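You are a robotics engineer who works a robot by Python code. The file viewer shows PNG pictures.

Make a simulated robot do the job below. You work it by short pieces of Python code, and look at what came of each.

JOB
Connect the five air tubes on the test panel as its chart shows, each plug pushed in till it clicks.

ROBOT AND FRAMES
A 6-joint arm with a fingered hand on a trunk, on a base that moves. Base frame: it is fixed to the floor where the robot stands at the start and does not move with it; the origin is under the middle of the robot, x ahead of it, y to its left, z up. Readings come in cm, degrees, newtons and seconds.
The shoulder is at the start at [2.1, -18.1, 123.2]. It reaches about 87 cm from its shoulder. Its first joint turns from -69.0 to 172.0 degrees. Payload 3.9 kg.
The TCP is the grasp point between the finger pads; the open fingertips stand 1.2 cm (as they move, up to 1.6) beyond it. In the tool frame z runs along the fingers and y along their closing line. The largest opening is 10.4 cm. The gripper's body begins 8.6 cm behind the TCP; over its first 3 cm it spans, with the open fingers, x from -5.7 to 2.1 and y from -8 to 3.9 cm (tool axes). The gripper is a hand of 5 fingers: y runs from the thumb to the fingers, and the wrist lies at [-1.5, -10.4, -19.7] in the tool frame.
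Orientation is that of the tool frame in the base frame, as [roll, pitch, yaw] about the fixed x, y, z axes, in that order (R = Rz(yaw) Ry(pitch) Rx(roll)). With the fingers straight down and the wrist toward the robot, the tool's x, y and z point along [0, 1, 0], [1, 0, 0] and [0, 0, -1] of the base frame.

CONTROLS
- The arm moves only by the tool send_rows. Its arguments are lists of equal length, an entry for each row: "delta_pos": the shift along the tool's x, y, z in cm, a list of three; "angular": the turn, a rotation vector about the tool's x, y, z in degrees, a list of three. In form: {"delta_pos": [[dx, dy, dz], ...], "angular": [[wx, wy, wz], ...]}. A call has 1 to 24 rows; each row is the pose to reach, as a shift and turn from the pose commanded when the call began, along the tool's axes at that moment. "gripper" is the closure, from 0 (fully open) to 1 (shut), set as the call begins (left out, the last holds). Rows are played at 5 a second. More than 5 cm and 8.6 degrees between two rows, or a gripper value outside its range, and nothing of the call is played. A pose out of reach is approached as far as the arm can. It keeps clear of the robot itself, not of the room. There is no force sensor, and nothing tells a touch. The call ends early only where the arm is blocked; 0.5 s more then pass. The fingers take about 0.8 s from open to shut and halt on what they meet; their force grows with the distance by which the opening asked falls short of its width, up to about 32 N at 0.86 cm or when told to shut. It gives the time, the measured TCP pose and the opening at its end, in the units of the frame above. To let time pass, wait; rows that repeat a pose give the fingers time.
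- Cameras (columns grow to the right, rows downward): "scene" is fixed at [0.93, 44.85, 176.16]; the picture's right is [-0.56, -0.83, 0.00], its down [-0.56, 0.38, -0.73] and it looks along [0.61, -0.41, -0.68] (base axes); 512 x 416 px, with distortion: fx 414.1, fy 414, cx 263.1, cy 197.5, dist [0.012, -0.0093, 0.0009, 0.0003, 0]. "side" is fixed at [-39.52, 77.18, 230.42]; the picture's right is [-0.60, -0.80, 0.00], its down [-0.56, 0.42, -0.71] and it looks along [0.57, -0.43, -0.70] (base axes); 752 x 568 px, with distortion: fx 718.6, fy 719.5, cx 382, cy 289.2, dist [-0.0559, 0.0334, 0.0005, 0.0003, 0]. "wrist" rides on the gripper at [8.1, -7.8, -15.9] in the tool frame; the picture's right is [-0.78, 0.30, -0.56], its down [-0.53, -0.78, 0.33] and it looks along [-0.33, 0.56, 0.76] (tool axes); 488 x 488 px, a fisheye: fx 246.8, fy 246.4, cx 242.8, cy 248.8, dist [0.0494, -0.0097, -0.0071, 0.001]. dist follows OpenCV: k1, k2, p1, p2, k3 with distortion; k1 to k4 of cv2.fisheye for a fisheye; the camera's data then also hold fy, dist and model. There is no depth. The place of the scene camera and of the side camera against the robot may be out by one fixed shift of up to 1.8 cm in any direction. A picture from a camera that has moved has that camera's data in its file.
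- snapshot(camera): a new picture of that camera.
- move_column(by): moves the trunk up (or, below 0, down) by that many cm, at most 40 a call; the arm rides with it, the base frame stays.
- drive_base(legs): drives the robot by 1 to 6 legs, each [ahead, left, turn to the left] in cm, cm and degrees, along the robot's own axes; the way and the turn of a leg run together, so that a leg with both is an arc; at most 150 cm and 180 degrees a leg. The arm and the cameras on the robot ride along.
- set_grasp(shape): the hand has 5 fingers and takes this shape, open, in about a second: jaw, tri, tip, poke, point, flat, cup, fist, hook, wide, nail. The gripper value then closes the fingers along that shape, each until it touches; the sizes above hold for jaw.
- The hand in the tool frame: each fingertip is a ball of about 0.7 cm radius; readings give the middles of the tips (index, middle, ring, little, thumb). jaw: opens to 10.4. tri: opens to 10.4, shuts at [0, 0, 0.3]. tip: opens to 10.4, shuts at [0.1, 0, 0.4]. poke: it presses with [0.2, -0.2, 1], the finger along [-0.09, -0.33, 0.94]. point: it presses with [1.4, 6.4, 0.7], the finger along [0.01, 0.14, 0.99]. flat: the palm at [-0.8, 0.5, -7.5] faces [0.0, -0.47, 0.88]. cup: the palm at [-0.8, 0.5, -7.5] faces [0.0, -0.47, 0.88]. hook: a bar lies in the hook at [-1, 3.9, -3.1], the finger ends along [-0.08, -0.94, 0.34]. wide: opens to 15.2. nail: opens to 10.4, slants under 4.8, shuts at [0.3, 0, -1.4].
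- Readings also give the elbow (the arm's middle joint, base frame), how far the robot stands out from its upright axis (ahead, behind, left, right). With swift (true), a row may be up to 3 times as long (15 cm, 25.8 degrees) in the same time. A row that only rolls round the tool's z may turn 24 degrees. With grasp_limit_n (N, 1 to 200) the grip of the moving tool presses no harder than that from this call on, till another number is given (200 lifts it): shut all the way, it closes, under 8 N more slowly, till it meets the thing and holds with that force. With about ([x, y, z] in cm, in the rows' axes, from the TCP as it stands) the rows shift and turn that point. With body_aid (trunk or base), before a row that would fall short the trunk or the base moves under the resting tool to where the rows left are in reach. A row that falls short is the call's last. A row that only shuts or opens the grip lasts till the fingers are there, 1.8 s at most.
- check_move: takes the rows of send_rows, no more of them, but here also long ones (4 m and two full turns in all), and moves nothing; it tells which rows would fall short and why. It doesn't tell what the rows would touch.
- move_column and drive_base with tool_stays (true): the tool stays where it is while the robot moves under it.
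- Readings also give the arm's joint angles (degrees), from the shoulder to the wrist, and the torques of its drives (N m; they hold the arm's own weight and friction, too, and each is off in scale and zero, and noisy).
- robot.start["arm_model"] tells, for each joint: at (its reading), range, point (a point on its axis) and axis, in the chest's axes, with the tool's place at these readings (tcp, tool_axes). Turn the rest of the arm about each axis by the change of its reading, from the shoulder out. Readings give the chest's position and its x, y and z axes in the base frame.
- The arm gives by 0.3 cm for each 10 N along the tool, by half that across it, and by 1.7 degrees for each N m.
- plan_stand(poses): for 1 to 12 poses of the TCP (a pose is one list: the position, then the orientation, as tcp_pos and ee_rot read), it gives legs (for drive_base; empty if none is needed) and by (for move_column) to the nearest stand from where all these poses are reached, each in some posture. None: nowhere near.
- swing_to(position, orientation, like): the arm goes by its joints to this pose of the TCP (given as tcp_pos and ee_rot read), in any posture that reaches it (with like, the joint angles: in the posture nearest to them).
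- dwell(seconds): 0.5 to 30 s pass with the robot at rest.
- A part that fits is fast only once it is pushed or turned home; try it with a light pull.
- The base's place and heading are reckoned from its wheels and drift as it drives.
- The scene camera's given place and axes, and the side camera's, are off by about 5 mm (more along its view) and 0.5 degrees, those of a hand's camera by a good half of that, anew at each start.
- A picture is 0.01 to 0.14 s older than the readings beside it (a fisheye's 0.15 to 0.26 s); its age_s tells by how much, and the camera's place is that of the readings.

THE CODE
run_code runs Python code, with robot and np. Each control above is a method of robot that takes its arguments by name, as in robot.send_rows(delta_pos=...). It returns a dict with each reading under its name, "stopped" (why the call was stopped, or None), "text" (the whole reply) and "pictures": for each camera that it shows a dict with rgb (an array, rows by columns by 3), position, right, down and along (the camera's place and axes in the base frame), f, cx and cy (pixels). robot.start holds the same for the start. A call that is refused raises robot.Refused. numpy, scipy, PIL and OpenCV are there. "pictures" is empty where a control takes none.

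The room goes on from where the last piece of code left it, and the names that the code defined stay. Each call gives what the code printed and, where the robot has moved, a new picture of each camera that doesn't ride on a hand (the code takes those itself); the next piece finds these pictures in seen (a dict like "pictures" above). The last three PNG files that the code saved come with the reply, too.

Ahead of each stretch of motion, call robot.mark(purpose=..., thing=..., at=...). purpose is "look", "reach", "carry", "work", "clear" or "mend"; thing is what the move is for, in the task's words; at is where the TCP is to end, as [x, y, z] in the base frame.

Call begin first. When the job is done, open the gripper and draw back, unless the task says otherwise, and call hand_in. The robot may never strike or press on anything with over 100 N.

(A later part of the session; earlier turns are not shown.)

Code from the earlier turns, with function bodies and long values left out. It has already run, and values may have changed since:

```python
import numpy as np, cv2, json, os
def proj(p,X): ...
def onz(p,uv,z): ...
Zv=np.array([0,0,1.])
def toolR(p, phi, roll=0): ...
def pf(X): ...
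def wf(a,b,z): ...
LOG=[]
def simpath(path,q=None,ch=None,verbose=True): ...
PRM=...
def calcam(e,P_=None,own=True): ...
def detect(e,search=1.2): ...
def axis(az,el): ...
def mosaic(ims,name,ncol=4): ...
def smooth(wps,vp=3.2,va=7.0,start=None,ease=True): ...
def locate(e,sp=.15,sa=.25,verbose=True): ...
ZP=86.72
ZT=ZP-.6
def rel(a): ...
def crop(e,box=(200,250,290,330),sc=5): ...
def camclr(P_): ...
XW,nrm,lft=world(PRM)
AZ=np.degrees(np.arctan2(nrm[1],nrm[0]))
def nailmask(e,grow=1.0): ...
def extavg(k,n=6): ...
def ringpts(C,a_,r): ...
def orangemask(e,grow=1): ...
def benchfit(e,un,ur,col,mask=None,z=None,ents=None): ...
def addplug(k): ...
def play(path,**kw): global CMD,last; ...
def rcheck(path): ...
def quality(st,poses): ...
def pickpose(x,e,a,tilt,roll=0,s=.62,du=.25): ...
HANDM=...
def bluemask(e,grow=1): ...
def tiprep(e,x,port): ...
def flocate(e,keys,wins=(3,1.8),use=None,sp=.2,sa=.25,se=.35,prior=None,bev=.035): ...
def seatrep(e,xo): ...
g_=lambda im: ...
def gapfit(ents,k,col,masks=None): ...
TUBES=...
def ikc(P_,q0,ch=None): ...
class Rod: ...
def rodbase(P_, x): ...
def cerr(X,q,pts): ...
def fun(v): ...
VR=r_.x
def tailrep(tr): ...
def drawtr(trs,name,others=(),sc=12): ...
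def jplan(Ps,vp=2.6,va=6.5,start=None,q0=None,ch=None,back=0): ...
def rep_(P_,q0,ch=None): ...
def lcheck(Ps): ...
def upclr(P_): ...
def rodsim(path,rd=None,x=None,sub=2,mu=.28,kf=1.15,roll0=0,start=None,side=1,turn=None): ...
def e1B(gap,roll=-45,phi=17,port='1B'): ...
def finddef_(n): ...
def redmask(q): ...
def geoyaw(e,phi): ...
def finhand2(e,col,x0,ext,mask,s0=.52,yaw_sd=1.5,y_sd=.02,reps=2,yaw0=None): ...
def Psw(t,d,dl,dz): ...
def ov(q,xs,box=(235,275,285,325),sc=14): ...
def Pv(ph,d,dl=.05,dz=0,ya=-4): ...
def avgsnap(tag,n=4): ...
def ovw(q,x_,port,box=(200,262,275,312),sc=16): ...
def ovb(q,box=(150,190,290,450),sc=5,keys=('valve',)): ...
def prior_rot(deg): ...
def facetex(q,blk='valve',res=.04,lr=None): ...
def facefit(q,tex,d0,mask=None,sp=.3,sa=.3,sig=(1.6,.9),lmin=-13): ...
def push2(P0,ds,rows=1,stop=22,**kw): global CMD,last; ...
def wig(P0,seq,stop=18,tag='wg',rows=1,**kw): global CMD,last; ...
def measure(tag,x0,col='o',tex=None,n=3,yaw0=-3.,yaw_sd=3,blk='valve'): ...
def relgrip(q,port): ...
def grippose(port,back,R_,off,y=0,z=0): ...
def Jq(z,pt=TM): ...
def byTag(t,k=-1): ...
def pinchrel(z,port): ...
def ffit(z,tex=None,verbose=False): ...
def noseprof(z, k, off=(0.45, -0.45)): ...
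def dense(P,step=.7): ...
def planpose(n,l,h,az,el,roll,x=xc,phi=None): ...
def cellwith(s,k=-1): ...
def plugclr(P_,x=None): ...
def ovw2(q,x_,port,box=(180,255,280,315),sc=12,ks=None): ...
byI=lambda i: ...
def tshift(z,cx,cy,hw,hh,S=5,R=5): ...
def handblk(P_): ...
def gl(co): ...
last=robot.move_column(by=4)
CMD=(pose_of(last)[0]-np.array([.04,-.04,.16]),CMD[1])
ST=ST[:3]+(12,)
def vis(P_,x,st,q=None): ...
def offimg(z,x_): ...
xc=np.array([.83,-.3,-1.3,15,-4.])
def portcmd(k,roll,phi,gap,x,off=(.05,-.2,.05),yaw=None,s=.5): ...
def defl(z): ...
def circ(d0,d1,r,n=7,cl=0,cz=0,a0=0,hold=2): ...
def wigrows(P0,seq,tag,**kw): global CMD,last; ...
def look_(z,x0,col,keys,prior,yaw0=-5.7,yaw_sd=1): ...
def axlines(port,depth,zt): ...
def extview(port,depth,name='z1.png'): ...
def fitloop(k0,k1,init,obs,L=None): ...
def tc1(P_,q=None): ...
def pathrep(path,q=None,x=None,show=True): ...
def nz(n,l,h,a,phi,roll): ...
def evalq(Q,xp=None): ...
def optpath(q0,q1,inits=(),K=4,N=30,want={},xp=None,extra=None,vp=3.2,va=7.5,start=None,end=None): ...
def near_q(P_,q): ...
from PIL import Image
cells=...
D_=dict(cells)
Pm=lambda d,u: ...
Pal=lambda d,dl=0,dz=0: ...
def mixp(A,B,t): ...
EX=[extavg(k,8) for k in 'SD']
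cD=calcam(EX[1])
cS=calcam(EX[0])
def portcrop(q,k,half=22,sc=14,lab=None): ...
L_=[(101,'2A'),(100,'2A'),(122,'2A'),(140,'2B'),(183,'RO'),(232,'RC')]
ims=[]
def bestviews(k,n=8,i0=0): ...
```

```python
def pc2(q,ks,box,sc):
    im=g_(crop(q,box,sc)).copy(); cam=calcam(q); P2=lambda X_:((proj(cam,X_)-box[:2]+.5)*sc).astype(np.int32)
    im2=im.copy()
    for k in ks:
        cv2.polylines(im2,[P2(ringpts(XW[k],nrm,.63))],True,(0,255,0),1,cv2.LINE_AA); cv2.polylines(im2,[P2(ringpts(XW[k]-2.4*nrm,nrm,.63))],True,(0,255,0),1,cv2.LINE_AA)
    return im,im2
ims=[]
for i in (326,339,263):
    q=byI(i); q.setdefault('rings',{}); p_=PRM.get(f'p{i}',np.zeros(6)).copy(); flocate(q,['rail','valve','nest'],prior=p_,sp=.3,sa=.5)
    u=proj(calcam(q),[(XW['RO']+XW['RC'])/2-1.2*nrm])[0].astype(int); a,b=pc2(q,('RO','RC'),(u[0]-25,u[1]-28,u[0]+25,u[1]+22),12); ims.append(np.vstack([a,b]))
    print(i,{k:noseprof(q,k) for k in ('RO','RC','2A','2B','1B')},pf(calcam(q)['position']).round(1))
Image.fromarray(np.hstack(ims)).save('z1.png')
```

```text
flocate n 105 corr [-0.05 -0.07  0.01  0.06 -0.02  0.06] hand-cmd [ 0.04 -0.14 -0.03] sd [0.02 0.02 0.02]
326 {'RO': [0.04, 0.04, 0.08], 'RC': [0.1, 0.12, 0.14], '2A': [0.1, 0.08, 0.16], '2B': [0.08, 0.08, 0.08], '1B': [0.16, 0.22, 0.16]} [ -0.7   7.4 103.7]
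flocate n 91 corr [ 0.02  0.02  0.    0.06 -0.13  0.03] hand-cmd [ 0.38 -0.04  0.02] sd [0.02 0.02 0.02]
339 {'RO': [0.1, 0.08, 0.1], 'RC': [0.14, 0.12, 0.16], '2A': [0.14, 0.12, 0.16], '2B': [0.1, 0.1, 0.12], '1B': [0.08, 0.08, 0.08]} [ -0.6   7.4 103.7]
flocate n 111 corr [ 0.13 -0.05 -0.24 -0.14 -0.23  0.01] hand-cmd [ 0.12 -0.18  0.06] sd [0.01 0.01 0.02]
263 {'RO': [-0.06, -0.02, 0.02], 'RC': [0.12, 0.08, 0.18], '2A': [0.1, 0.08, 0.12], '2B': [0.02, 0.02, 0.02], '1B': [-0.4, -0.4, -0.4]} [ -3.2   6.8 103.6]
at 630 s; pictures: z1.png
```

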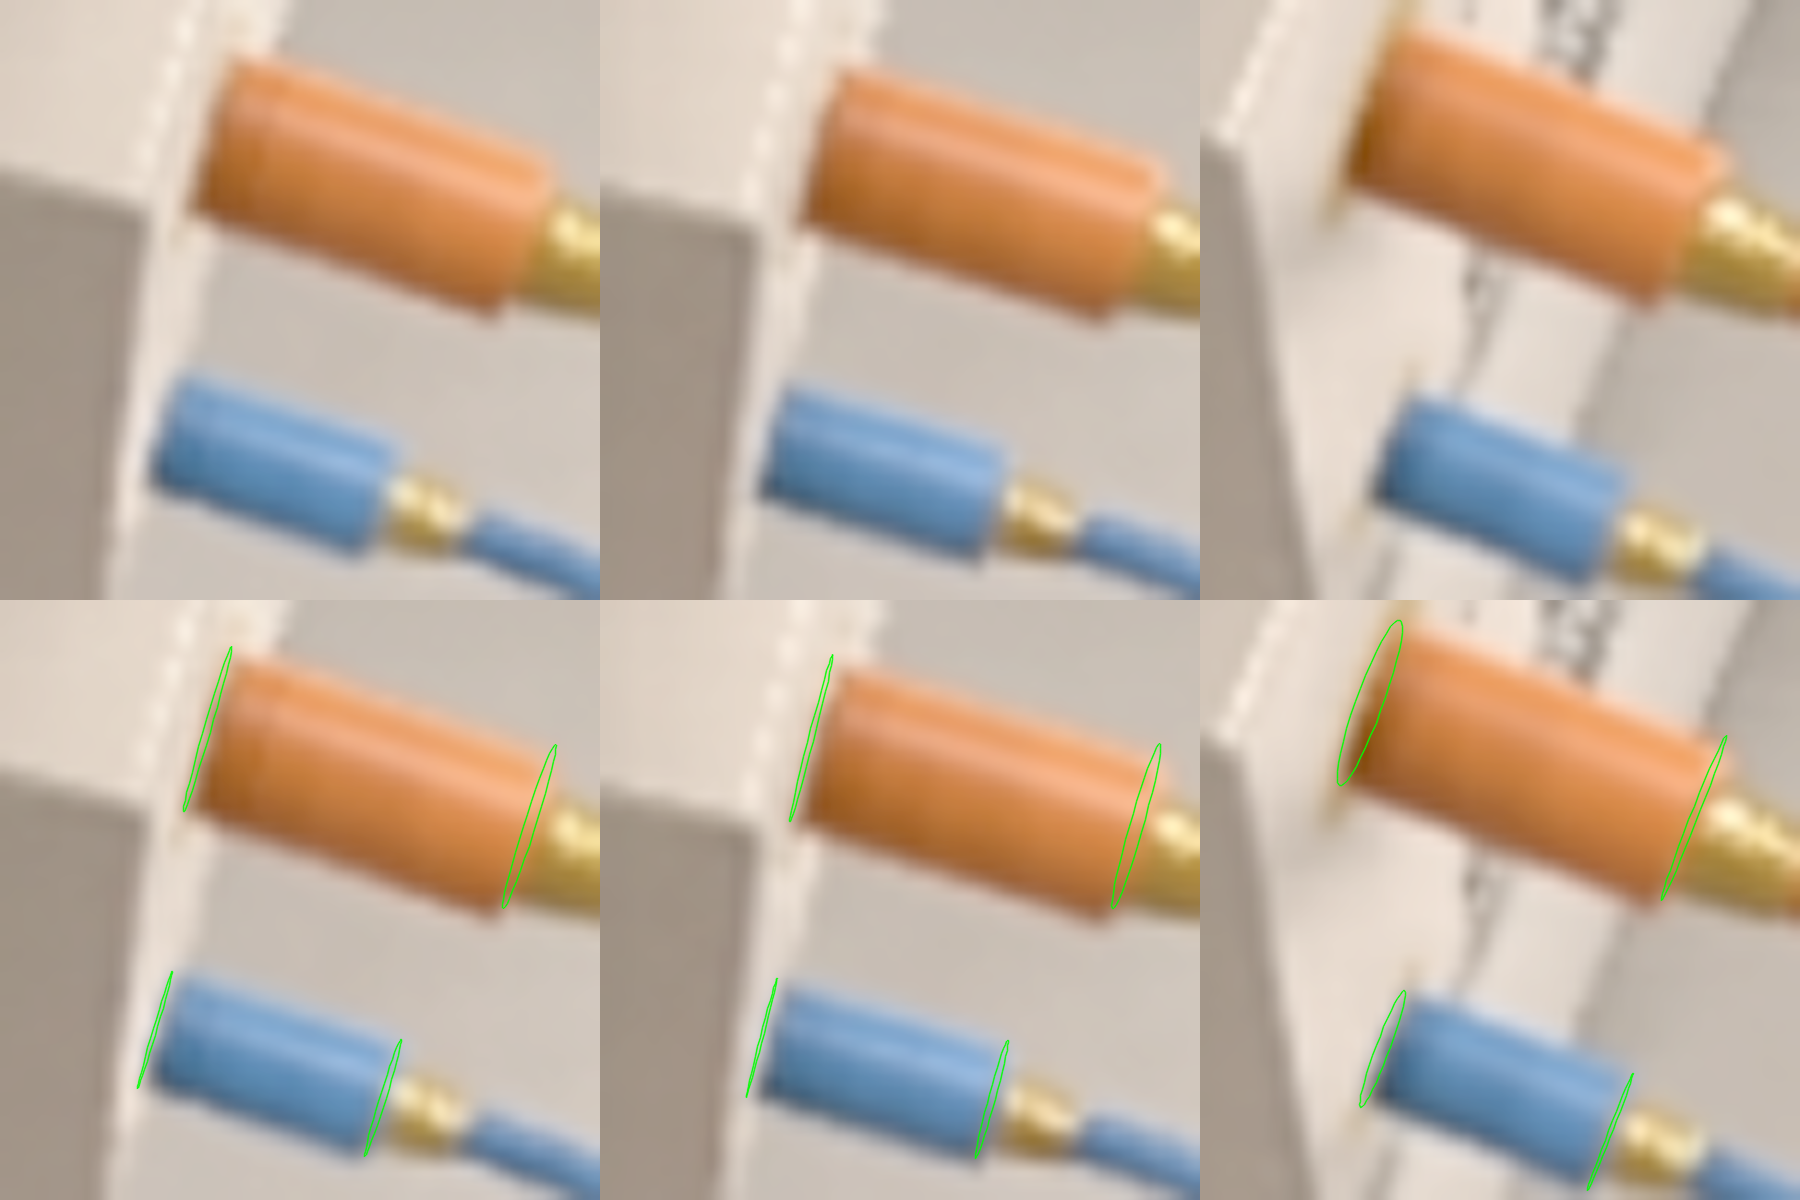

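```python
ims=[]
for i in (187,263,326):
    q=byI(i); q.setdefault('rings',{})
    u=proj(calcam(q),[(XW['2A']+XW['2B'])/2-1.2*nrm])[0].astype(int); a,b=pc2(q,('2A','2B'),(u[0]-25,u[1]-25,u[0]+25,u[1]+25),12); ims.append(b)
    for k,c in (('2A','b'),('2B','o')):
        try: gapfit([q],k,c,{q['tag']:(bluemask(q,0) if c=='o' else orangemask(q,0))|HANDM})
        except Exception as ex: print(ex)
Image.fromarray(np.hstack(ims)).save('z1.png')
print(finddef_('evalq')); print(finddef_('jplan')); print(cellwith('xb_=',-1)[:2500] if False else D_[413][:2500])
```

```text
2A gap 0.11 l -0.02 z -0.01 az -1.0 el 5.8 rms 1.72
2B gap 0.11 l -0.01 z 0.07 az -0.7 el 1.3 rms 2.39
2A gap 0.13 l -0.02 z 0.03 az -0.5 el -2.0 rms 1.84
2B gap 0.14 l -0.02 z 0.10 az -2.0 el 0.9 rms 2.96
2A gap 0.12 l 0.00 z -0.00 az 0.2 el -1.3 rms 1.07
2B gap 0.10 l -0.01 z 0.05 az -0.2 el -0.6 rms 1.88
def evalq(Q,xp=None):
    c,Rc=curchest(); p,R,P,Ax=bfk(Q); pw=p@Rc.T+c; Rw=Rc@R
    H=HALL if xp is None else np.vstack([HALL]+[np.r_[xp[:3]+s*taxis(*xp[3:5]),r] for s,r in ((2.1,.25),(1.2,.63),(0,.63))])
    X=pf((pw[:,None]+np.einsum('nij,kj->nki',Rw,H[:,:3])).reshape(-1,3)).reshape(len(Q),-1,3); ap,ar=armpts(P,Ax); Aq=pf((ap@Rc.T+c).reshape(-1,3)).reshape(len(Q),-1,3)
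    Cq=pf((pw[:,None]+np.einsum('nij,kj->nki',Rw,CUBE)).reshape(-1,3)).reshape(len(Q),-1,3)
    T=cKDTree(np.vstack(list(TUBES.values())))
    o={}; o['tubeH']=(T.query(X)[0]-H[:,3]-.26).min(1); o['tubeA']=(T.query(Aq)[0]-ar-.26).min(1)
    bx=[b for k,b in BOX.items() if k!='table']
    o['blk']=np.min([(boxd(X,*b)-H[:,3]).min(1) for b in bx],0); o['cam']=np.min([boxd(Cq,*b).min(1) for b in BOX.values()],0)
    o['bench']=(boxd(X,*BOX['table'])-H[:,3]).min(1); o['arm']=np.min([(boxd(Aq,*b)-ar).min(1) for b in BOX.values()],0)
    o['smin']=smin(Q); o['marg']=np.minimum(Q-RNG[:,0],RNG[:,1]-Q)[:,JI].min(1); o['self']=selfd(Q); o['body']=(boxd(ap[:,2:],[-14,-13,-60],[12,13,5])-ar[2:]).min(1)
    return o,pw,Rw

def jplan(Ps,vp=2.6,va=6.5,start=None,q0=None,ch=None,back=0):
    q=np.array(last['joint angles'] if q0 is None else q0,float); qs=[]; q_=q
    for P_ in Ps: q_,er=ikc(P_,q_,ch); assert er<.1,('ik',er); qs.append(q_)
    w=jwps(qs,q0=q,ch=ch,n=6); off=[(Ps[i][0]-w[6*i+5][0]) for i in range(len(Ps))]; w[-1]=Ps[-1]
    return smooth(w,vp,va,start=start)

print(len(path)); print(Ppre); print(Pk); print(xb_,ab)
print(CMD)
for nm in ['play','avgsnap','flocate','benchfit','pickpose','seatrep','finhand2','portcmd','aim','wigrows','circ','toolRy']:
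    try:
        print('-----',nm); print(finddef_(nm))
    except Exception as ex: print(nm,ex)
at 630 s; pictures: z1.png
```

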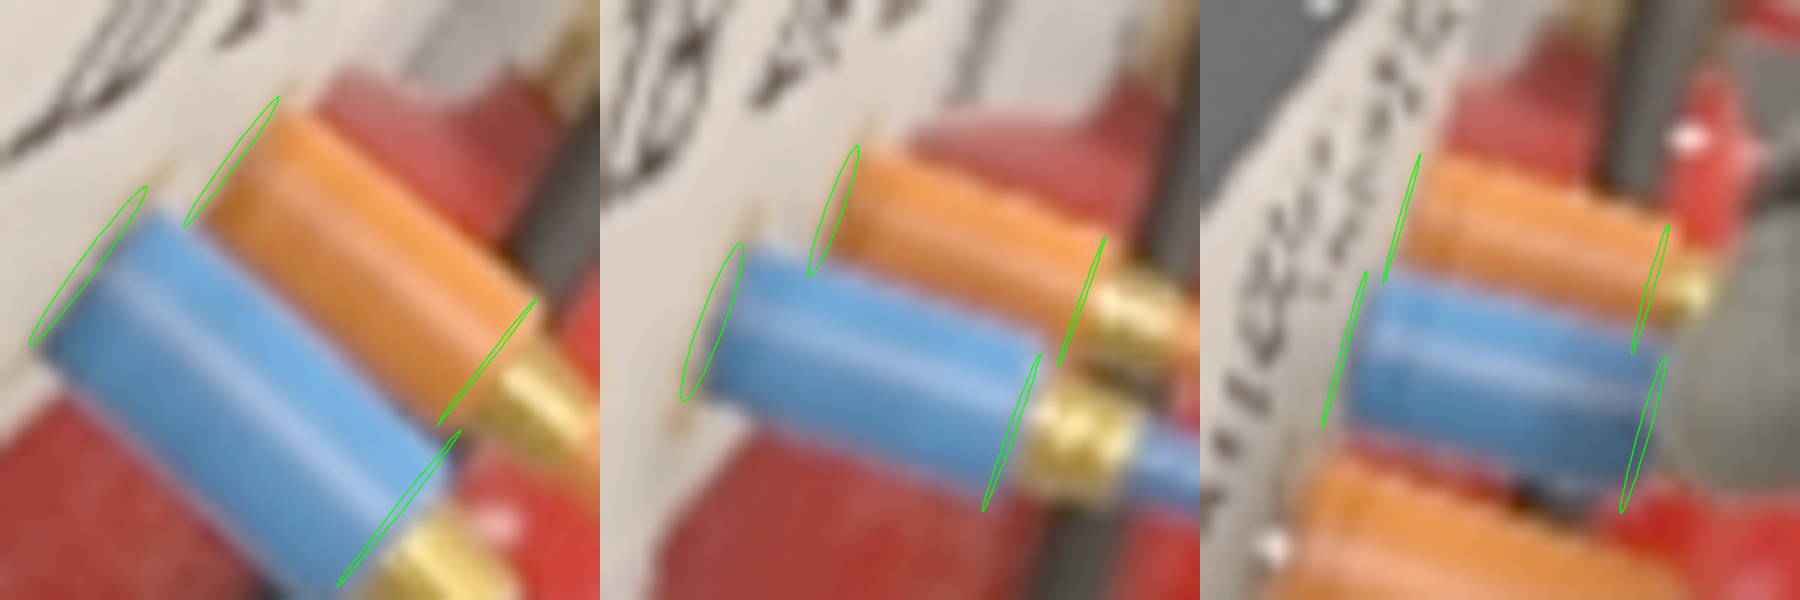

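```python
azb=68.; ab=axis(rel(azb),0); xb_=np.r_[wf(-11.1,12.7,ZP)-1.2*ab,rel(azb),0]; print(pf(xb_[:3]))
def nompick(x,a,tilt=18,roll=-1.5,s=.5,off=(-.08,-.15,0)):
    R_=toolR(axis(rel(a),0),tilt,roll); g_=np.r_[(x[:3]-s*axis(x[3],0))[:2],ZT+.52]
    return g_-R_@np.array([.3,-.05,-1.47])-(off[0]*nrm+off[1]*lft+off[2]*Zv),R_
for a in (55,60,64.5,70):
    Pk=nompick(xb_,a); sc,qq=quality(ST,[Pk]); print(a,sc.round(1),qq[0].round(0),tc1(Pk,qq[0]),camclr(Pk))
for roll in (45,52,58,64):
    PE=portcmd('NC',roll,24,1.1,xc,yaw=-7); PEe=portcmd('NC',roll,24,-1.,xc,yaw=-7); sc,qq=quality(ST,[PE,PEe]); print('NC',roll,sc.round(1),qq[0].round(0),tc1(PE,qq[0]),tc1(PEe,qq[1]),handblk(PEe),camclr(PEe))
```

```text
[-11.44  11.47  86.69]
55 [25.7] [ -0.  20.   0.  86. -10. -56.  76.] (4.6, 'o2', 'arm10') ('reg', np.float64(15.08))
60 [28.5] [ -1.  22.   0.  87.  -6. -53.  71.] (3.7, 'o2', 'arm10') ('table', np.float64(15.5))
64.5 [31.1] [ -2.  24.   0.  87.  -1. -51.  66.] (2.9, 'o2', 'arm10') ('table', np.float64(15.5))
70 [33.6] [ -2.  25.   0.  88.   4. -49.  60.] (1.9, 'o2', 'arm10') ('table', np.float64(15.5))
NC 45 [15.1 13.7] [  26.   54.    0.   88.   50. -100.  135.] (5.7, 'o2', 11) (5.9, 'o2', 11) (0.3, 'nest') ('panel', np.float64(2.39))
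NC 52 [18.8 17.8] [ 23.  58.   0.  87.  61. -94. 136.] (6.2, 'o2', 11) (6.4, 'o2', 11) (0.3, 'nest') ('panel', np.float64(2.39))
NC 58 [17.8 19.8] [ 21.  61.   0.  85.  69. -89. 136.] (6.6, 'o2', 11) (6.8, 'o2', 11) (0.3, 'nest') ('panel', np.float64(2.39))
NC 64 [17.  18.9] [ 19.  64.   0.  83.  78. -84. 135.] (7.0, 'o2', 11) (6.9, 'o1', 6) (0.3, 'nest') ('panel', np.float64(2.39))
at 630 s; pictures: none, as the robot has not moved
```

```python
Pk=nompick(xb_,64.5); Ppre=(Pk[0]+2.1*Zv-1.8*ab,Pk[1]); sc,qq=quality(ST,[Ppre])
Pu=(CMD[0]-.15*nrm,CMD[1]); w1=(Pu[0]-1.9*Pu[1][:,2]-.2*nrm,Pu[1]); q0,_=ikc(w1,last['joint angles'])
addplug('1A')
TUBES['b2']=np.array([np.interp(np.linspace(0,4,40),range(5),c) for c in np.array([[-3.2,-4.8,11.3],[-8,-5.2,10.3],[-13,-6,7],[-17.5,-7,3],[-19.5,-6.5,.5]]).T]).T+[0,0,ZT]
qm,_=ikc(nz(-7,5,7,25,22,-18),q0)
body=optpath(q0,qq[0],inits=[[],[qm]],end=Ppre,start=w1,vp=3.2,va=7.5)
path=smooth([w1],1.1,7,start=Pu,ease=False)+body+[Ppre]*3
rows,qn=pathrep(path)
```

```text
cost 5.5 {'tubeH': 0.9, 'tubeA': 2.0, 'blk': 0.4, 'cam': 1.2, 'bench': 1.4, 'arm': 6.1, 'smin': 5.9, 'marg': 36.1, 'self': 10.2, 'body': 6.3}
q_end [ -6.  30.  94.   3. -53.  69.] err 0.00 armclr 5.9 handclr 0.2 smin 5.3 maxstep 8 margin 35
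[-2.1 -4.4 11.9] [  6.9  12.5 -40. ] smin 5.3 (0.4, 'b2', 14) (0.2, 'plug1A') cam 1.6 self 15
[-2.7 -3.9 12.5] [  6.9  12.5 -40. ] smin 5.9 (0.9, 'b2', 25) (1.2, 'plug1A') cam 1.1 self 15
[-2.7 -3.2 12.3] [  7.8  12.  -39.9] smin 6.1 (0.9, 'b2', 25) (1.4, 'plug1A') cam 1.6 self 15
[-2.9 -1.3 11.8] [ 10.7  10.3 -39.2] smin 6.6 (1.3, 'o2', 3) (2.1, 'plug1A') cam 2.5 self 15
[-3.4  1.1 10.9] [ 15.4   8.  -37.4] smin 7.3 (1.5, 'o2', 3) (2.5, 'plug1A') cam 3.5 self 15
[-4.   2.7  9.8] [ 20.6   5.8 -34.3] smin 7.9 (1.7, 'o2', 3) (3.0, 'valve') cam 5.1 self 14
[-4.8  3.7  8.7] [ 26.    4.1 -30.7] smin 8.3 (1.7, 'o2', 3) (3.3, 'valve') cam 6.7 self 14
[-5.6  4.6  7.8] [ 31.4   2.7 -27. ] smin 8.4 (1.6, 'o2', 3) (3.7, 'valve') cam 8.2 self 14
[-6.5  5.3  6.9] [ 36.5   1.5 -23.3] smin 8.5 (1.6, 'o2', 3) (4.2, 'valve') cam 9.6 self 13
[-7.4  6.1  6.2] [ 41.7   0.6 -19.6] smin 8.6 (1.5, 'o2', 3) (4.9, 'valve') cam 11.0 self 13
[-8.4  6.8  5.4] [ 47.1   0.3 -15.8] smin 8.6 (1.5, 'o2', 3) (5.4, 'valve') cam 12.4 self 12
[-9.4  7.5  4.7] [ 52.6   0.4 -12. ] smin 8.7 (1.5, 'o2', 3) (6.0, 'valve') cam 13.4 self 12
[-10.3   8.2   4. ] [58.2  0.8 -8.3] smin 8.8 (1.6, 'o2', 3) (6.9, 'valve') cam 14.1 self 11
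[-11.3   8.9   3.2] [63.5  1.6 -4.8] smin 8.9 (1.8, 'o2', 3) (7.9, 'valve') cam 14.8 self 11
[-12.1   9.4   2.7] [67.3  2.5 -2.5] smin 9.0 (1.7, 'o2', 2) (8.7, 'valve') cam 15.3 self 10
[-12.3   9.6   2.6] [68.6  2.9 -1.7] smin 8.9 (1.7, 'o2', 2) (9.1, 'valve') cam 15.5 self 10
[-12.3   9.6   2.6] [68.6  2.9 -1.7] smin 8.9 (1.7, 'o2', 2) (9.1, 'valve') cam 15.5 self 10
[-12.3   9.6   2.6] [68.6  2.9 -1.7] smin 8.9 (1.7, 'o2', 2) (9.1, 'valve') cam 15.5 self 10
[-12.3   9.6   2.6] [68.6  2.9 -1.7] smin 8.9 (1.7, 'o2', 2) (9.1, 'valve') cam 15.5 self 10
at 630 s; pictures: none, as the robot has not moved
```

```python
t=rcheck(path); assert 'every row' in t
robot.mark(purpose='clear',thing='blue plug in port VALVE 1A',at=list(map(float,w1[0])))
play([Pu,Pu],gripper=.755,grasp_limit_n=200)
robot.mark(purpose='reach',thing='other blue plug (for NEST CLOSE)',at=list(map(float,Pk[0])))
play(path)
e=avgsnap('b2tpre',3)
try: flocate(e,['reg','valve'],sp=.25)
except Exception as ex: print('floc',ex)
Image.fromarray(e['rgb']).resize((976,976),Image.LANCZOS).save('w.png')
print(proj(calcam(e),[xb_[:3]+1.2*ab,xb_[:3]-1.2*ab]))
```

```text
check: every row is in reach | fingertips at the last pose, as now bent (base frame): [[53.7, 23.3, 88.7], [51.7, 21.3, 92.6], [50.9, 19.6, 92.7], [50.4, 18.5, 92.7], [51.6, 23.7, 88.8]]
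t 631.9 stop None tcp [65.28  9.44 96.41] err(n,l,z) [-0.07  0.11 -0.  ] rot err [ 0.   -0.15  0.23] gap 2.6 tips [0.13, 1.99, -1.37] [0.23, -2.06, -1.55]
   q [31.3, 21.5, 0.0, 33.8, -66.3, -76.2, 137.3] tq [13.3, 7.19, 0.79, 6.11, -0.95, -0.52, 0.08]
t 636.6 stop None tcp [53.   23.62 87.27] err(n,l,z) [ 0.06 -0.12  0.02] rot err [ 0.16 -0.18 -0.11] gap 2.6 tips [0.13, 1.99, -1.37] [0.23, -2.06, -1.55]
   q [-6.0, 29.3, 0.0, 94.4, 2.5, -53.6, 69.5] tq [6.84, 8.0, 0.71, 6.62, -1.26, 0.45, 0.05]
flocate n 76 corr [-0.09 -0.1  -0.05 -0.25  0.11 -0.06] hand-cmd [-0.09 -0.29 -0.02] sd [0.06 0.08 0.08]
[[196.95 282.85]
 [225.12 293.15]]
at 637 s; pictures: scene, side, w.png
```

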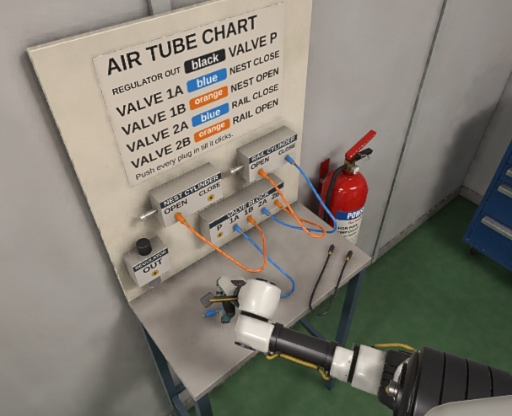

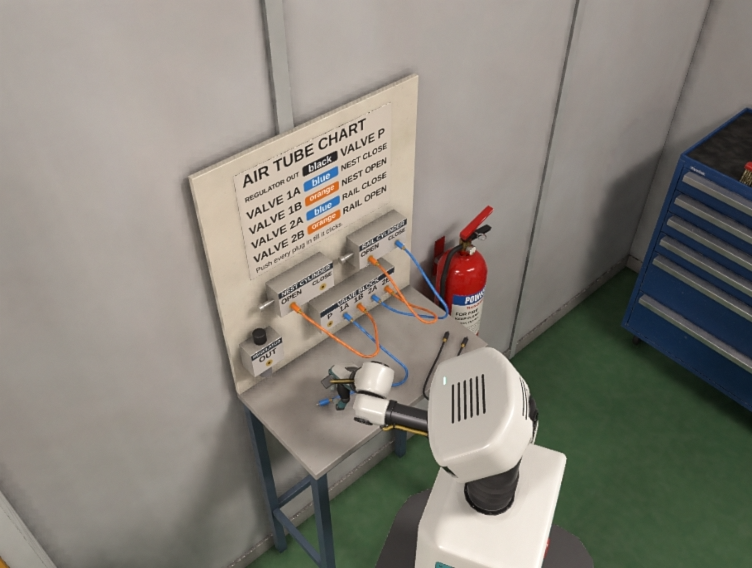

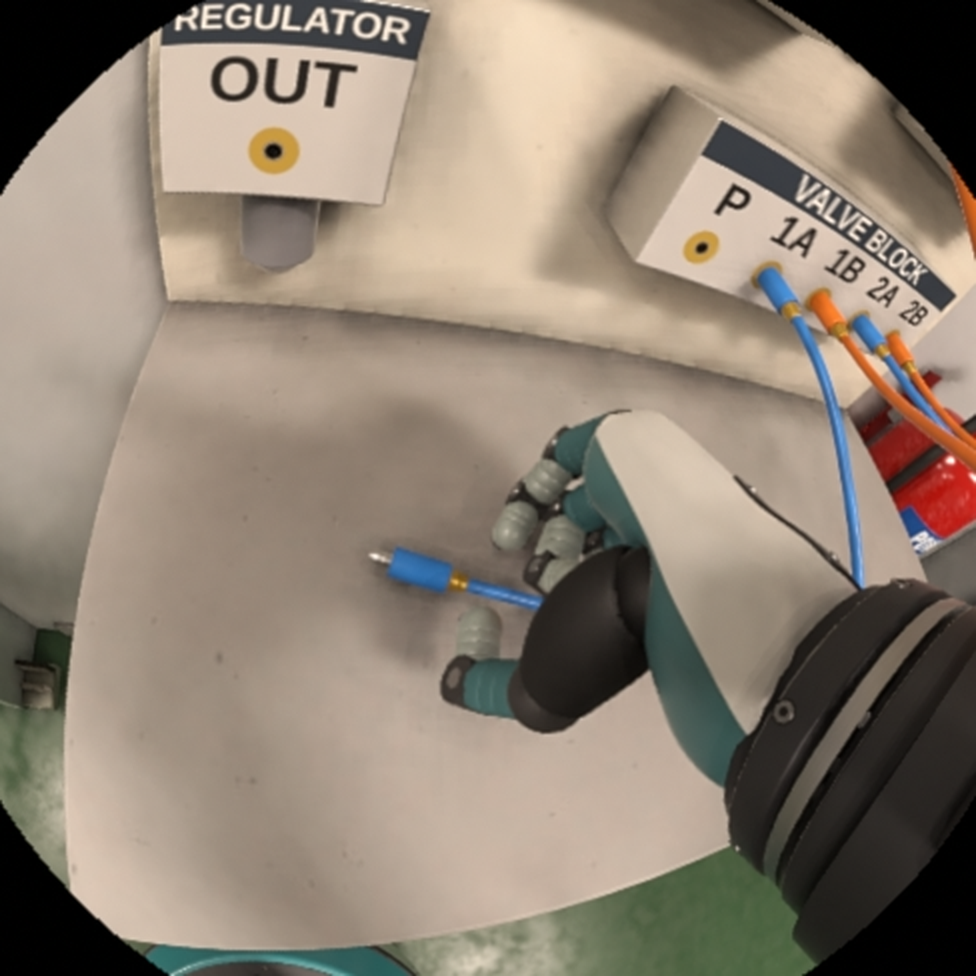

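```python
detect(e); locate(e,sp=.25); flocate(e,['reg','valve'],prior=PRM[f"p{e['i']}"],sp=.25)
xo,ims=benchfit(e,(195,281),(224,290),'b',nailmask(e)); ePre=e
tq0=np.array(last['joint torques']); a_=axis(xo[3],0); azp=(xo[3]-AZ+180)%360-180
Ps_=pickpose(xo,e,azp-3.5,18,roll=-1.5,s=.57,du=ZT+.48-xo[2]); L1=(Ps_[0]+.7*Zv-.25*a_,Ps_[1])
path=smooth([L1,Ps_],1.0,5,ease=False)+[Ps_]*2; simpath(path); print([tc1(p) for p in path]); print(pf(Ps_[0])-pf(CMD[0]))
assert abs(azp-68)<10 and np.linalg.norm(Ps_[0]-CMD[0])<4
play(path,gripper=.755)
e=avgsnap('b2tseat',2); detect(e); locate(e,sp=.25); flocate(e,['reg','valve'],prior=PRM[f"p{e['i']}"],sp=.25)
un,ur=proj(calcam(e),[xo[:3]+1.2*a_,xo[:3]-1.2*a_]); x2,ims2=benchfit(e,un,ur,'b',mask=nailmask(e)); seatrep(e,x2); eS_=e
Image.fromarray(np.hstack([cv2.resize(ims[0],(600,600)),cv2.resize(ims2[0],(600,600))])).save('z1.png')
```

```text
locate ['P', 'OUT'] res px 0.0 corr [-0.2  -0.03 -0.02 -0.01  0.03 -0.04] hand-cmd(n,l,z) [-0.16 -0.14  0.  ] [ 0.15 -0.15 -0.16]
flocate n 75 corr [-0.25 -0.15  0.01  0.04  0.05  0.22] hand-cmd [-0.2  -0.2   0.02] sd [0.04 0.07 0.07]
plug n,l,h [-11.23  11.64   0.55] dir 70.8 el -2.4
q_end [ -2.  25.  87.   2. -50.  63.] err 0.00 armclr 10.0 handclr -0.2 smin 8.5 maxstep 3 margin 48
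[(1.9, 'o2', 2), (2.2, 'o2', 2), (2.6, 'o2', 2), (3.2, 'o2', 2), (3.2, 'o2', 2), (3.2, 'o2', 2)]
[ 0.99  1.83 -2.14]
t 638.3 stop None tcp [53.8  25.68 85.48] err(n,l,z) [0.08 0.02 0.37] rot err [ 0.23 -0.06 -0.16] gap 2.62 tips [0.13, 1.99, -1.37] [0.19, -1.98, -1.62]
   q [-2.0, 25.5, 0.0, 88.8, 2.3, -50.8, 63.6] tq [6.07, 7.54, 0.66, 5.34, -0.84, 0.22, 0.06]
locate ['P', 'OUT'] res px 0.0 corr [-0.09 -0.17 -0.16  0.03  0.06 -0.08] hand-cmd(n,l,z) [-0.05 -0.14  0.2 ] [ 0.26  0.   -0.25]
flocate n 65 corr [-0.19 -0.3  -0.13  0.07  0.05  0.24] hand-cmd [-0.12 -0.21  0.22] sd [0.05 0.07 0.07]
plug n,l,h [-11.25  11.7    0.6 ] dir 70.3 el -1.0
tips h [0.61 0.77] F 2.4 plug ahead 0.75 left 0.16 up -0.09 yaw diff -3.0
at 638 s; pictures: scene, side, z1.png
```

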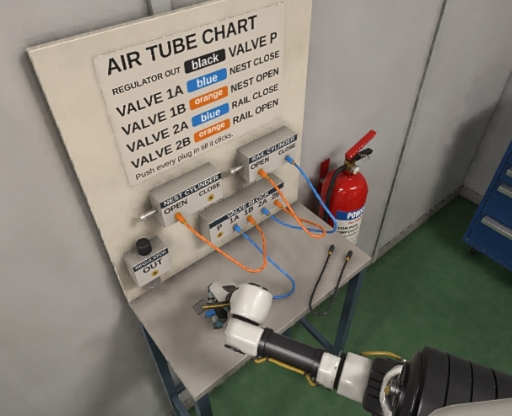

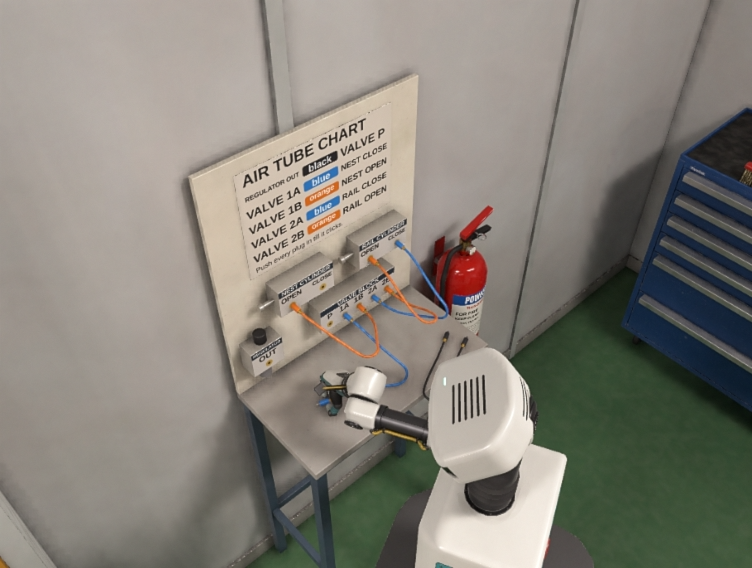

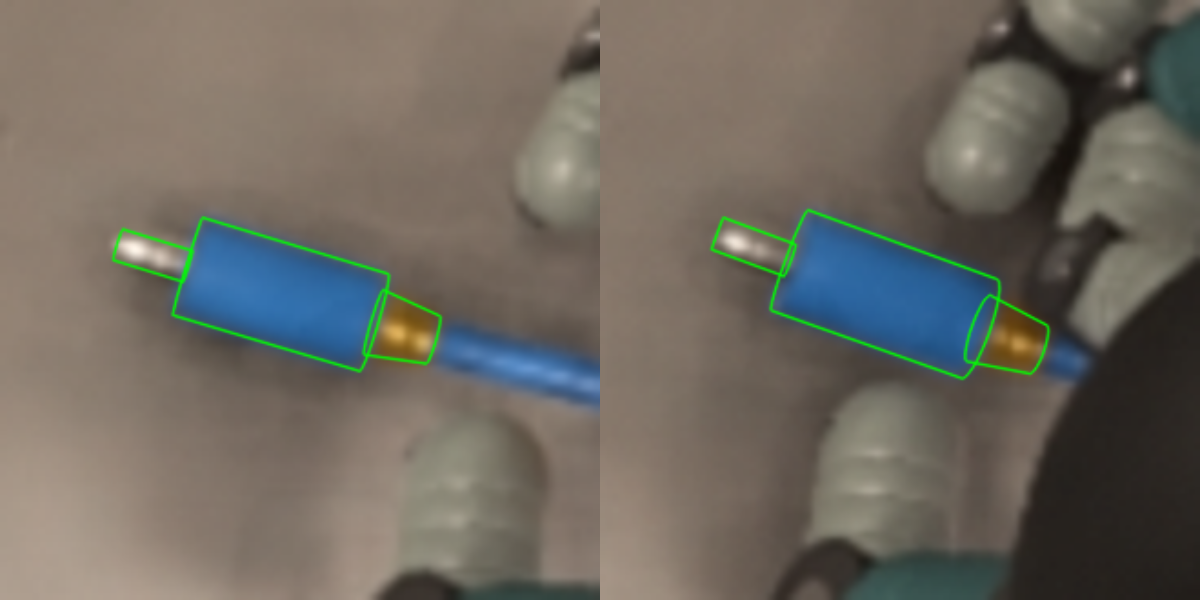

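```python
Pc=(Ps_[0]-.12*Zv+.04*a_,Ps_[1])
play([Pc]*8,gripper=1.0,grasp_limit_n=5)
e=avgsnap('b2tclose',3); xg=finhand2(e,'b',xc,[],nailmask(e),yaw_sd=4,yaw0=-4,reps=3); print(offimg(e,xg))
mosaic([g_(crop(z,(200,245,290,335),6)) for z in (byTag('X1close3'),byTag('b2close'),e)],'z1.png')
port='NC'; ROLL=56; xcb=xg.copy()
PE=portcmd(port,ROLL,24,1.1,xcb,off=(-.05,-.1,-.05),yaw=-7); sc,qq=quality(ST,[PE])
b2_=TUBES.pop('b2')
w0=(Pc[0]+1.2*Zv-.2*a_,Pc[1]); q0,_=ikc(w0,last['joint angles'])
m1=planpose(-12,16,12,50,8,8); m2=planpose(-9,14,27,22,8,32); qm1,_=ikc(m1,q0); qm2,_=ikc(m2,qm1)
body=optpath(q0,qq[0],inits=[[qm1,qm2]],end=PE,xp=xcb,start=w0,vp=2.8,va=6.5,want={'tubeH':2.3})
carry=smooth([w0],.9,7,start=Pc,ease=False)+body+[PE]*3
rows,qn=pathrep(carry); print([plugclr(p,xcb)[0] for p in carry])
```

```text
t 640.2 stop None tcp [53.66 25.71 85.25] err(n,l,z) [-0.07  0.02  0.26] rot err [ 0.23 -0.06 -0.06] gap 0.83 tips [0.42, 0.96, -1.43] [0.43, -1.25, -1.66]
   q [-2.0, 25.3, 0.0, 88.6, 1.9, -50.5, 63.7] tq [5.55, 7.17, 0.62, 4.71, -0.86, 0.14, 0.03]
b2tclose C [ 0.85 -0.23 -1.31] phi 18.8 yaw -2.3 (prior -4.0) s 0.48 off 0.08 rms 0.98 tip [ 2.83 -0.32 -0.64]
(0.04, array([-0.4, -1.2]), array([-0.4, -1.2]), 0.83, 0.93)
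cost 14.5 {'tubeH': 2.2, 'tubeA': 2.1, 'blk': 0.7, 'cam': 4.3, 'bench': 0.8, 'arm': 10.6, 'smin': 4.2, 'marg': 6.9, 'self': 9.8, 'body': 10.2}
q_end [ 22.  62.  85.  68. -90. 136.] err 0.00 armclr 10.5 handclr 0.3 smin 4.0 maxstep 7 margin 8
[-11.4  11.4   0.9] [71.3  2.7 -1.6] smin 8.6 (2.0, 'o2', 'arm10') (9.8, 'valve') cam 15.9 self 10
[-11.4  11.3   1.5] [71.3  2.7 -1.6] smin 8.7 (2.1, 'o2', 'arm10') (9.5, 'valve') cam 15.7 self 10
[-11.5  11.6   2.1] [70.3  3.3 -1.3] smin 8.9 (2.5, 'o2', 2) (9.5, 'reg') cam 15.5 self 10
[-11.8  12.5   3.8] [67.3  5.  -0.2] smin 9.3 (2.8, 'o2', 3) (9.0, 'reg') cam 15.1 self 10
[-12.2  13.6   6.1] [63.2  7.2  1.3] smin 9.5 (2.7, 'o2', 3) (8.8, 'reg') cam 14.9 self 11
[-12.7  14.5   8.5] [59.1  9.4  3. ] smin 9.0 (2.1, 'o2', 4) (9.2, 'reg') cam 15.2 self 11
[-13.1  15.3  10.9] [55.2 11.3  4.9] smin 8.4 (2.2, 'o2', 4) (9.6, 'reg') cam 15.5 self 12
[-13.4  15.9  13.4] [51.4 13.1  6.9] smin 7.7 (2.2, 'o2', 7) (9.7, 'plugNO') cam 16.2 self 12
[-13.7  16.4  15.9] [47.6 14.7  9.2] smin 6.9 (2.3, 'o2', 7) (9.2, 'plugNO') cam 17.0 self 12
[-13.8  16.7  18.5] [43.6 16.  11.8] smin 6.2 (2.8, 'o2', 13) (8.3, 'plugNO') cam 17.1 self 13
[-13.7  16.6  21.2] [39.  17.  14.6] smin 5.5 (2.0, 'o2', 13) (7.6, 'plugNO') cam 17.4 self 13
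[-13.3  16.   23.7] [34.  17.5 17.6] smin 4.9 (2.0, 'o2', 13) (7.3, 'plugNO') cam 17.7 self 14
[-12.6  15.   25.8] [28.5 17.4 20.7] smin 4.4 (2.4, 'o2', 12) (7.0, 'plugNO') cam 17.0 self 14
[-11.5  13.6  27.4] [22.7 16.8 24.2] smin 4.1 (2.2, 'o2', 12) (6.3, 'plugNO') cam 15.3 self 15
[-10.3  12.   28.2] [17.  15.6 28.2] smin 4.0 (2.4, 'o2', 12) (5.6, 'plugNO') cam 13.4 self 15
[-9.  10.2 28.4] [11.7 13.8 32.4] smin 4.0 (2.7, 'o2', 26) (5.4, 'plugNO') cam 11.4 self 15
[-7.8  8.4 28.2] [ 6.8 11.7 36.8] smin 4.1 (2.8, 'o2', 25) (5.7, 'plugNO') cam 9.5 self 15
[-6.6  6.7 27.6] [ 2.5  9.4 41.2] smin 4.2 (3.4, 'o2', 22) (5.2, 'plugNO') cam 7.8 self 15
[-5.5  4.9 26.9] [-1.5  7.  45.9] smin 4.3 (4.2, 'o2', 23) (4.4, 'plugNO') cam 6.3 self 15
[-4.5  3.1 26.1] [-5.4  4.8 50.7] smin 4.4 (5.2, 'o2', 11) (3.4, 'nest') cam 5.2 self 15
[-3.8  1.9 25.5] [-8.1  3.2 54.1] smin 4.4 (6.2, 'o2', 11) (2.6, 'nest') cam 4.6 self 15
[-3.5  1.4 25.3] [-9.1  2.7 55.4] smin 4.4 (6.6, 'o2', 11) (2.3, 'nest') cam 4.4 self 15
[-3.5  1.4 25.3] [-9.1  2.7 55.4] smin 4.4 (6.6, 'o2', 11) (2.3, 'nest') cam 4.4 self 15
[-3.5  1.4 25.3] [-9.1  2.7 55.4] smin 4.4 (6.6, 'o2', 11) (2.3, 'nest') cam 4.4 self 15
[-3.5  1.4 25.3] [-9.1  2.7 55.4] smin 4.4 (6.6, 'o2', 11) (2.3, 'nest') cam 4.4 self 15
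[11.6, 11.5, 11.4, 11.2, 11.2, 11.1, 11.4, 11.6, 11.7, 11.8, 11.2, 10.0, 8.7, 7.2, 5.6, 4.3, 3.3, 3.3, 2.7, 1.7, 1.0, 0.7, 0.7, 0.7, 0.7]
at 640 s; pictures: scene, side, z1.png
```

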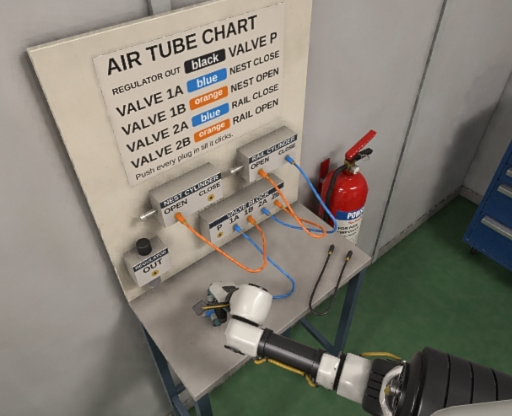

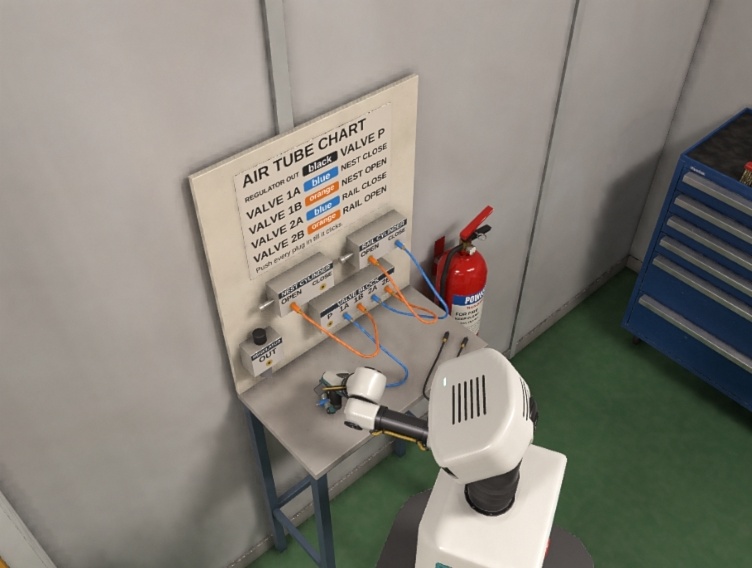

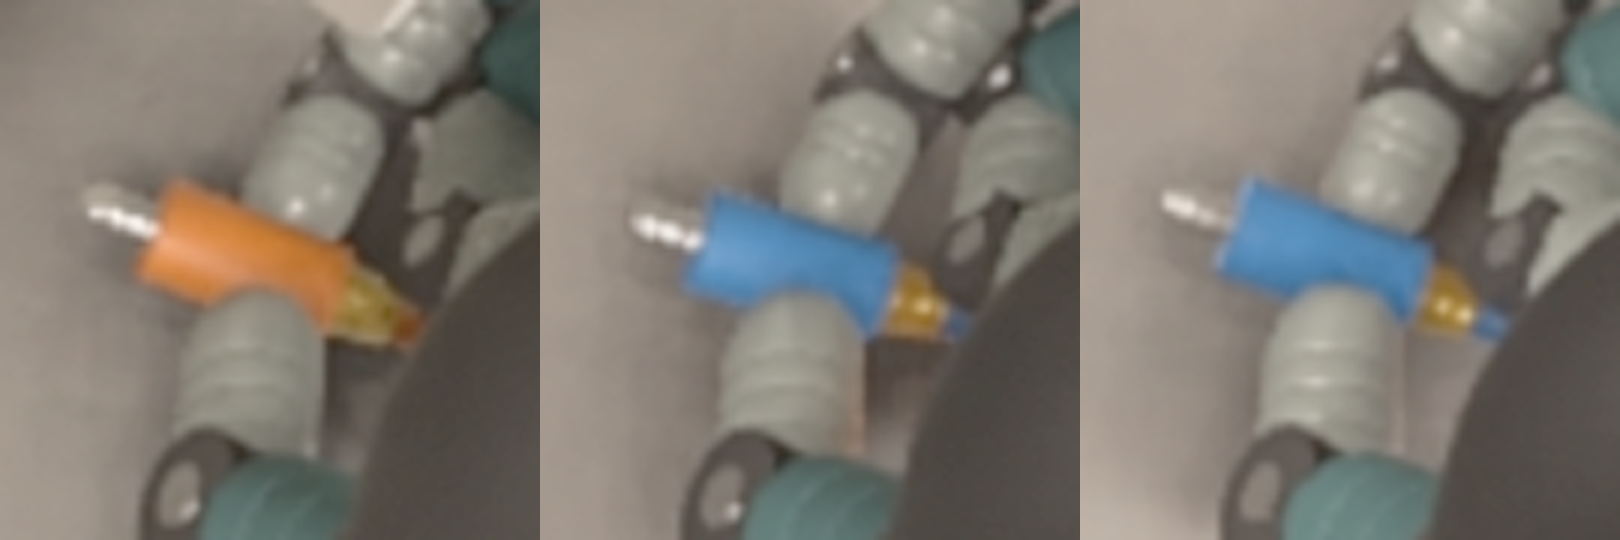

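```python
print(finddef_('rodsim')); print(finddef_('tailrep')); print(np.linalg.norm(np.diff(TUBES['o2'],axis=0),axis=1).sum())
for k in ('rod','rodeq','rodfit','relax'):
    if k in globals(): print(finddef_(k))
```

```text
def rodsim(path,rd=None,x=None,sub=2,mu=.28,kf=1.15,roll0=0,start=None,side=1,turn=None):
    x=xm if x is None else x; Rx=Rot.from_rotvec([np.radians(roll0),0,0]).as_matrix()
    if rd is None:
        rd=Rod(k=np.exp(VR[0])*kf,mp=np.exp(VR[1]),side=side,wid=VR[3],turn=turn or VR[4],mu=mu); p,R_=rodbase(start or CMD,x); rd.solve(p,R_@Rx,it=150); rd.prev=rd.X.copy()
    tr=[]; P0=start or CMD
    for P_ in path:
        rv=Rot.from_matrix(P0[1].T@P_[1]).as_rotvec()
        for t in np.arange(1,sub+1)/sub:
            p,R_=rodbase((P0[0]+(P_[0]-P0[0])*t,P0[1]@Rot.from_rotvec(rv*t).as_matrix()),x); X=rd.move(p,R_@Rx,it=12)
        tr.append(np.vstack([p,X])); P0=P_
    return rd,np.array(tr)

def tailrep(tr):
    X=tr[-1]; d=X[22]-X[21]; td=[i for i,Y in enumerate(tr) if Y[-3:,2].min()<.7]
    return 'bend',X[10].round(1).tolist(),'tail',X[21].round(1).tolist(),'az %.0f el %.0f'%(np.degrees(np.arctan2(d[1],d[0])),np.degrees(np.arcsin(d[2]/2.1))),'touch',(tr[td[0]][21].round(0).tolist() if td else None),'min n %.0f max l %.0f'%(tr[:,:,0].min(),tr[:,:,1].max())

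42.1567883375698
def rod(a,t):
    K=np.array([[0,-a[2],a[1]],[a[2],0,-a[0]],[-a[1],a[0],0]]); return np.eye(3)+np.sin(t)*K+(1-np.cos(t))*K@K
at 640 s; pictures: none, as the robot has not moved
```

```python
for i,c in cells:
    if 'class Rod' in c and i<410: cc=c; ii=i
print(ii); s_=cc[cc.index('class Rod'):]; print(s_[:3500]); print(VR, finddef_('rodbase'))
```

```text
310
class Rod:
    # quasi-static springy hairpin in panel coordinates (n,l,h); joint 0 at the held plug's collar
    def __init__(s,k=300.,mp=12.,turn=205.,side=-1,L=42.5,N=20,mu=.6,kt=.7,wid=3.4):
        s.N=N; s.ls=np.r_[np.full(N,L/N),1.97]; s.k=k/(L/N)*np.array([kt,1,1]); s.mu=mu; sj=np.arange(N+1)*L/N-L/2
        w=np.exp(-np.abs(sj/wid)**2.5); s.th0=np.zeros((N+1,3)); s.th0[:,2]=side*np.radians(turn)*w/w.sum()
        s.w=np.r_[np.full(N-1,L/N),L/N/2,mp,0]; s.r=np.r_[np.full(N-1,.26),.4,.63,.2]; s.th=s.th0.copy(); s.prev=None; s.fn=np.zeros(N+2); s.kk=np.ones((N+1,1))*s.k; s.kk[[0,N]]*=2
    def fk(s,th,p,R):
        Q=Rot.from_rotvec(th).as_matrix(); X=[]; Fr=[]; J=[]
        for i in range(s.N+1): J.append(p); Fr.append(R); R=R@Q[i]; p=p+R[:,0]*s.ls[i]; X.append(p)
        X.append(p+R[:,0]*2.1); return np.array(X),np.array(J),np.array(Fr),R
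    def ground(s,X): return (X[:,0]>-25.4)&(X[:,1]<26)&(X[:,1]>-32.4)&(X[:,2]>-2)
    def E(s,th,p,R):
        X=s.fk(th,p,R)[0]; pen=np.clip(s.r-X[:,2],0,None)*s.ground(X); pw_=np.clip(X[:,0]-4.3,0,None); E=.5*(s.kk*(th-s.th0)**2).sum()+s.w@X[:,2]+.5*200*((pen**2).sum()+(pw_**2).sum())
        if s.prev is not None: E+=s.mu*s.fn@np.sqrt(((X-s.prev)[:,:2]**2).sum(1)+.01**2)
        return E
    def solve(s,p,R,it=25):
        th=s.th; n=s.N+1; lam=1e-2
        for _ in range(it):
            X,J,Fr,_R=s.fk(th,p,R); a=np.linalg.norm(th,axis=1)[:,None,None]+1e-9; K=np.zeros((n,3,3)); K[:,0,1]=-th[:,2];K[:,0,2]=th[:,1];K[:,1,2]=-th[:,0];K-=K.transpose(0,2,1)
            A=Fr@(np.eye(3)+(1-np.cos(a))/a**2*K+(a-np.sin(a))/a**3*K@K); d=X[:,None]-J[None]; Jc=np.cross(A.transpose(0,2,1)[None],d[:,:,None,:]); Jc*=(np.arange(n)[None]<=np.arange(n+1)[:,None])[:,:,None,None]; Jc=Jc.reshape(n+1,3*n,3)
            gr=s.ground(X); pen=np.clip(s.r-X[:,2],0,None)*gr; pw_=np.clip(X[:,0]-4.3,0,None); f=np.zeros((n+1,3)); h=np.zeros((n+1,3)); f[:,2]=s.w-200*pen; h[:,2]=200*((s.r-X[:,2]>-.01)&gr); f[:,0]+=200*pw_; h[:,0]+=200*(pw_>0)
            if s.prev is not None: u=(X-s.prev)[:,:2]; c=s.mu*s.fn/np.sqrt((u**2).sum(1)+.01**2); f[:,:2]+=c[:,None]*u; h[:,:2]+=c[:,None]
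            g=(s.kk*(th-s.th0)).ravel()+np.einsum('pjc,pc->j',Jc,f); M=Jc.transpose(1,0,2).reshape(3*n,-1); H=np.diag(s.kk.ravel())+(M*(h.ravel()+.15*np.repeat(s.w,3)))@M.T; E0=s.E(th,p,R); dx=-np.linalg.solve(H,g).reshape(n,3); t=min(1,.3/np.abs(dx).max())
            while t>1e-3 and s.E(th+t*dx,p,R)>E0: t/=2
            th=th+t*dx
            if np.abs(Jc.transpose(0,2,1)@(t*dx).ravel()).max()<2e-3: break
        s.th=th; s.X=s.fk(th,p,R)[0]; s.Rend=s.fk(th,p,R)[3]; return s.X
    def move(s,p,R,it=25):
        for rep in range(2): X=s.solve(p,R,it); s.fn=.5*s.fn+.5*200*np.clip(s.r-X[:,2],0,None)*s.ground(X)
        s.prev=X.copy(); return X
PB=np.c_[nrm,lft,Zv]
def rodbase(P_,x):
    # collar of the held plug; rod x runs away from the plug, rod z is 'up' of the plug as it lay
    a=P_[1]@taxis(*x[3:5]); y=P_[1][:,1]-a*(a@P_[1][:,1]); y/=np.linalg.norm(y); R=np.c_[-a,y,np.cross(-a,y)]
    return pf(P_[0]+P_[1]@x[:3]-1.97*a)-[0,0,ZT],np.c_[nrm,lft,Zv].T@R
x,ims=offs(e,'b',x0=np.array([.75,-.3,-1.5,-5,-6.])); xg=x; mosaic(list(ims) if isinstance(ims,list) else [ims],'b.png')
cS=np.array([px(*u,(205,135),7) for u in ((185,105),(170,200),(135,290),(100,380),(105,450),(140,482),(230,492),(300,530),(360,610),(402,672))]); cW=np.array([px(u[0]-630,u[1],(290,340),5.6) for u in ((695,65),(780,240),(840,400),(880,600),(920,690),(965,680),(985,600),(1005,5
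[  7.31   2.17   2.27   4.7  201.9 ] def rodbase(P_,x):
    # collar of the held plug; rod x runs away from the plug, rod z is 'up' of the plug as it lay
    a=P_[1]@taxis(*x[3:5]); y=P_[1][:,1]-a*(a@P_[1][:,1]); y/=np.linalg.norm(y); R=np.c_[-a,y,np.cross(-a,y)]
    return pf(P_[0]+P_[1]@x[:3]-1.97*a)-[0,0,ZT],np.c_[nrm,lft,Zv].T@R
at 640 s; pictures: none, as the robot has not moved
```

```python
t=rcheck(carry); assert 'every row' in t
robot.mark(purpose='carry',thing='blue plug to port NEST CLOSE',at=list(map(float,PE[0])))
play(carry,gripper=1.0,grasp_limit_n=12)
e=avgsnap('NC_a',3); EX=[extavg(k,4) for k in 'SD']
Image.fromarray(e['rgb']).resize((976,976),Image.LANCZOS).save('w.png')
flocate(e,['nest','valve','rail'],prior=[-.1,0,-.1,0,0,0],wins=(4,2.5,1.8),sp=.3)
xa=finhand2(e,'b',xcb,[],nailmask(e)|orangemask(e,0),yaw_sd=6,yaw0=-6,reps=3); tiprep(e,xa,port)
Image.fromarray(ovw2(e,xa,port)).save('z1.png')
```

```text
check: every row is in reach | fingertips at the last pose, as now bent (base frame): [[62.2, 15.8, 110.4], [59.8, 13.8, 113.7], [57.9, 13.8, 114.0], [56.6, 13.8, 114.2], [62.2, 16.9, 112.4]]
t 645.7 stop None tcp [ 62.27  17.5  110.47] err(n,l,z) [-0.1  -0.06  0.05] rot err [-0.34 -0.15  0.34] gap 0.64 tips [0.41, 1.03, -1.33] [0.27, -1.34, -1.53]
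   q [20.4, 62.6, 0.0, 87.2, 68.5, -89.7, 137.1] tq [9.91, 15.16, 0.91, 3.58, -0.63, 0.34, 0.12]
t 646.3 stop None tcp [ 62.23  17.54 110.48] err(n,l,z) [-0.14 -0.02  0.06] rot err [-0.34 -0.15  0.24] gap 0.64 tips [0.41, 1.03, -1.33] [0.27, -1.34, -1.53]
   q [20.4, 62.6, 0.0, 87.3, 68.6, -89.8, 137.2] tq [9.76, 15.09, 0.68, 4.04, -0.72, 0.21, 0.16]
flocate n 140 corr [ 0.14 -0.11 -0.16  0.07  0.3   0.16] hand-cmd [-0.12 -0.12 -0.07] sd [0.02 0.03 0.03]
NC_a C [ 0.84 -0.28 -1.13] phi -0.3 yaw -5.5 (prior -6.0) s 0.51 off 0.30 rms 1.08 tip [ 2.93 -0.48 -1.14]
tip-port [-1.27 -0.63  0.36] dir left -19.5 up 12.5 deg
at 647 s; pictures: scene, side, w.png, z1.png
```

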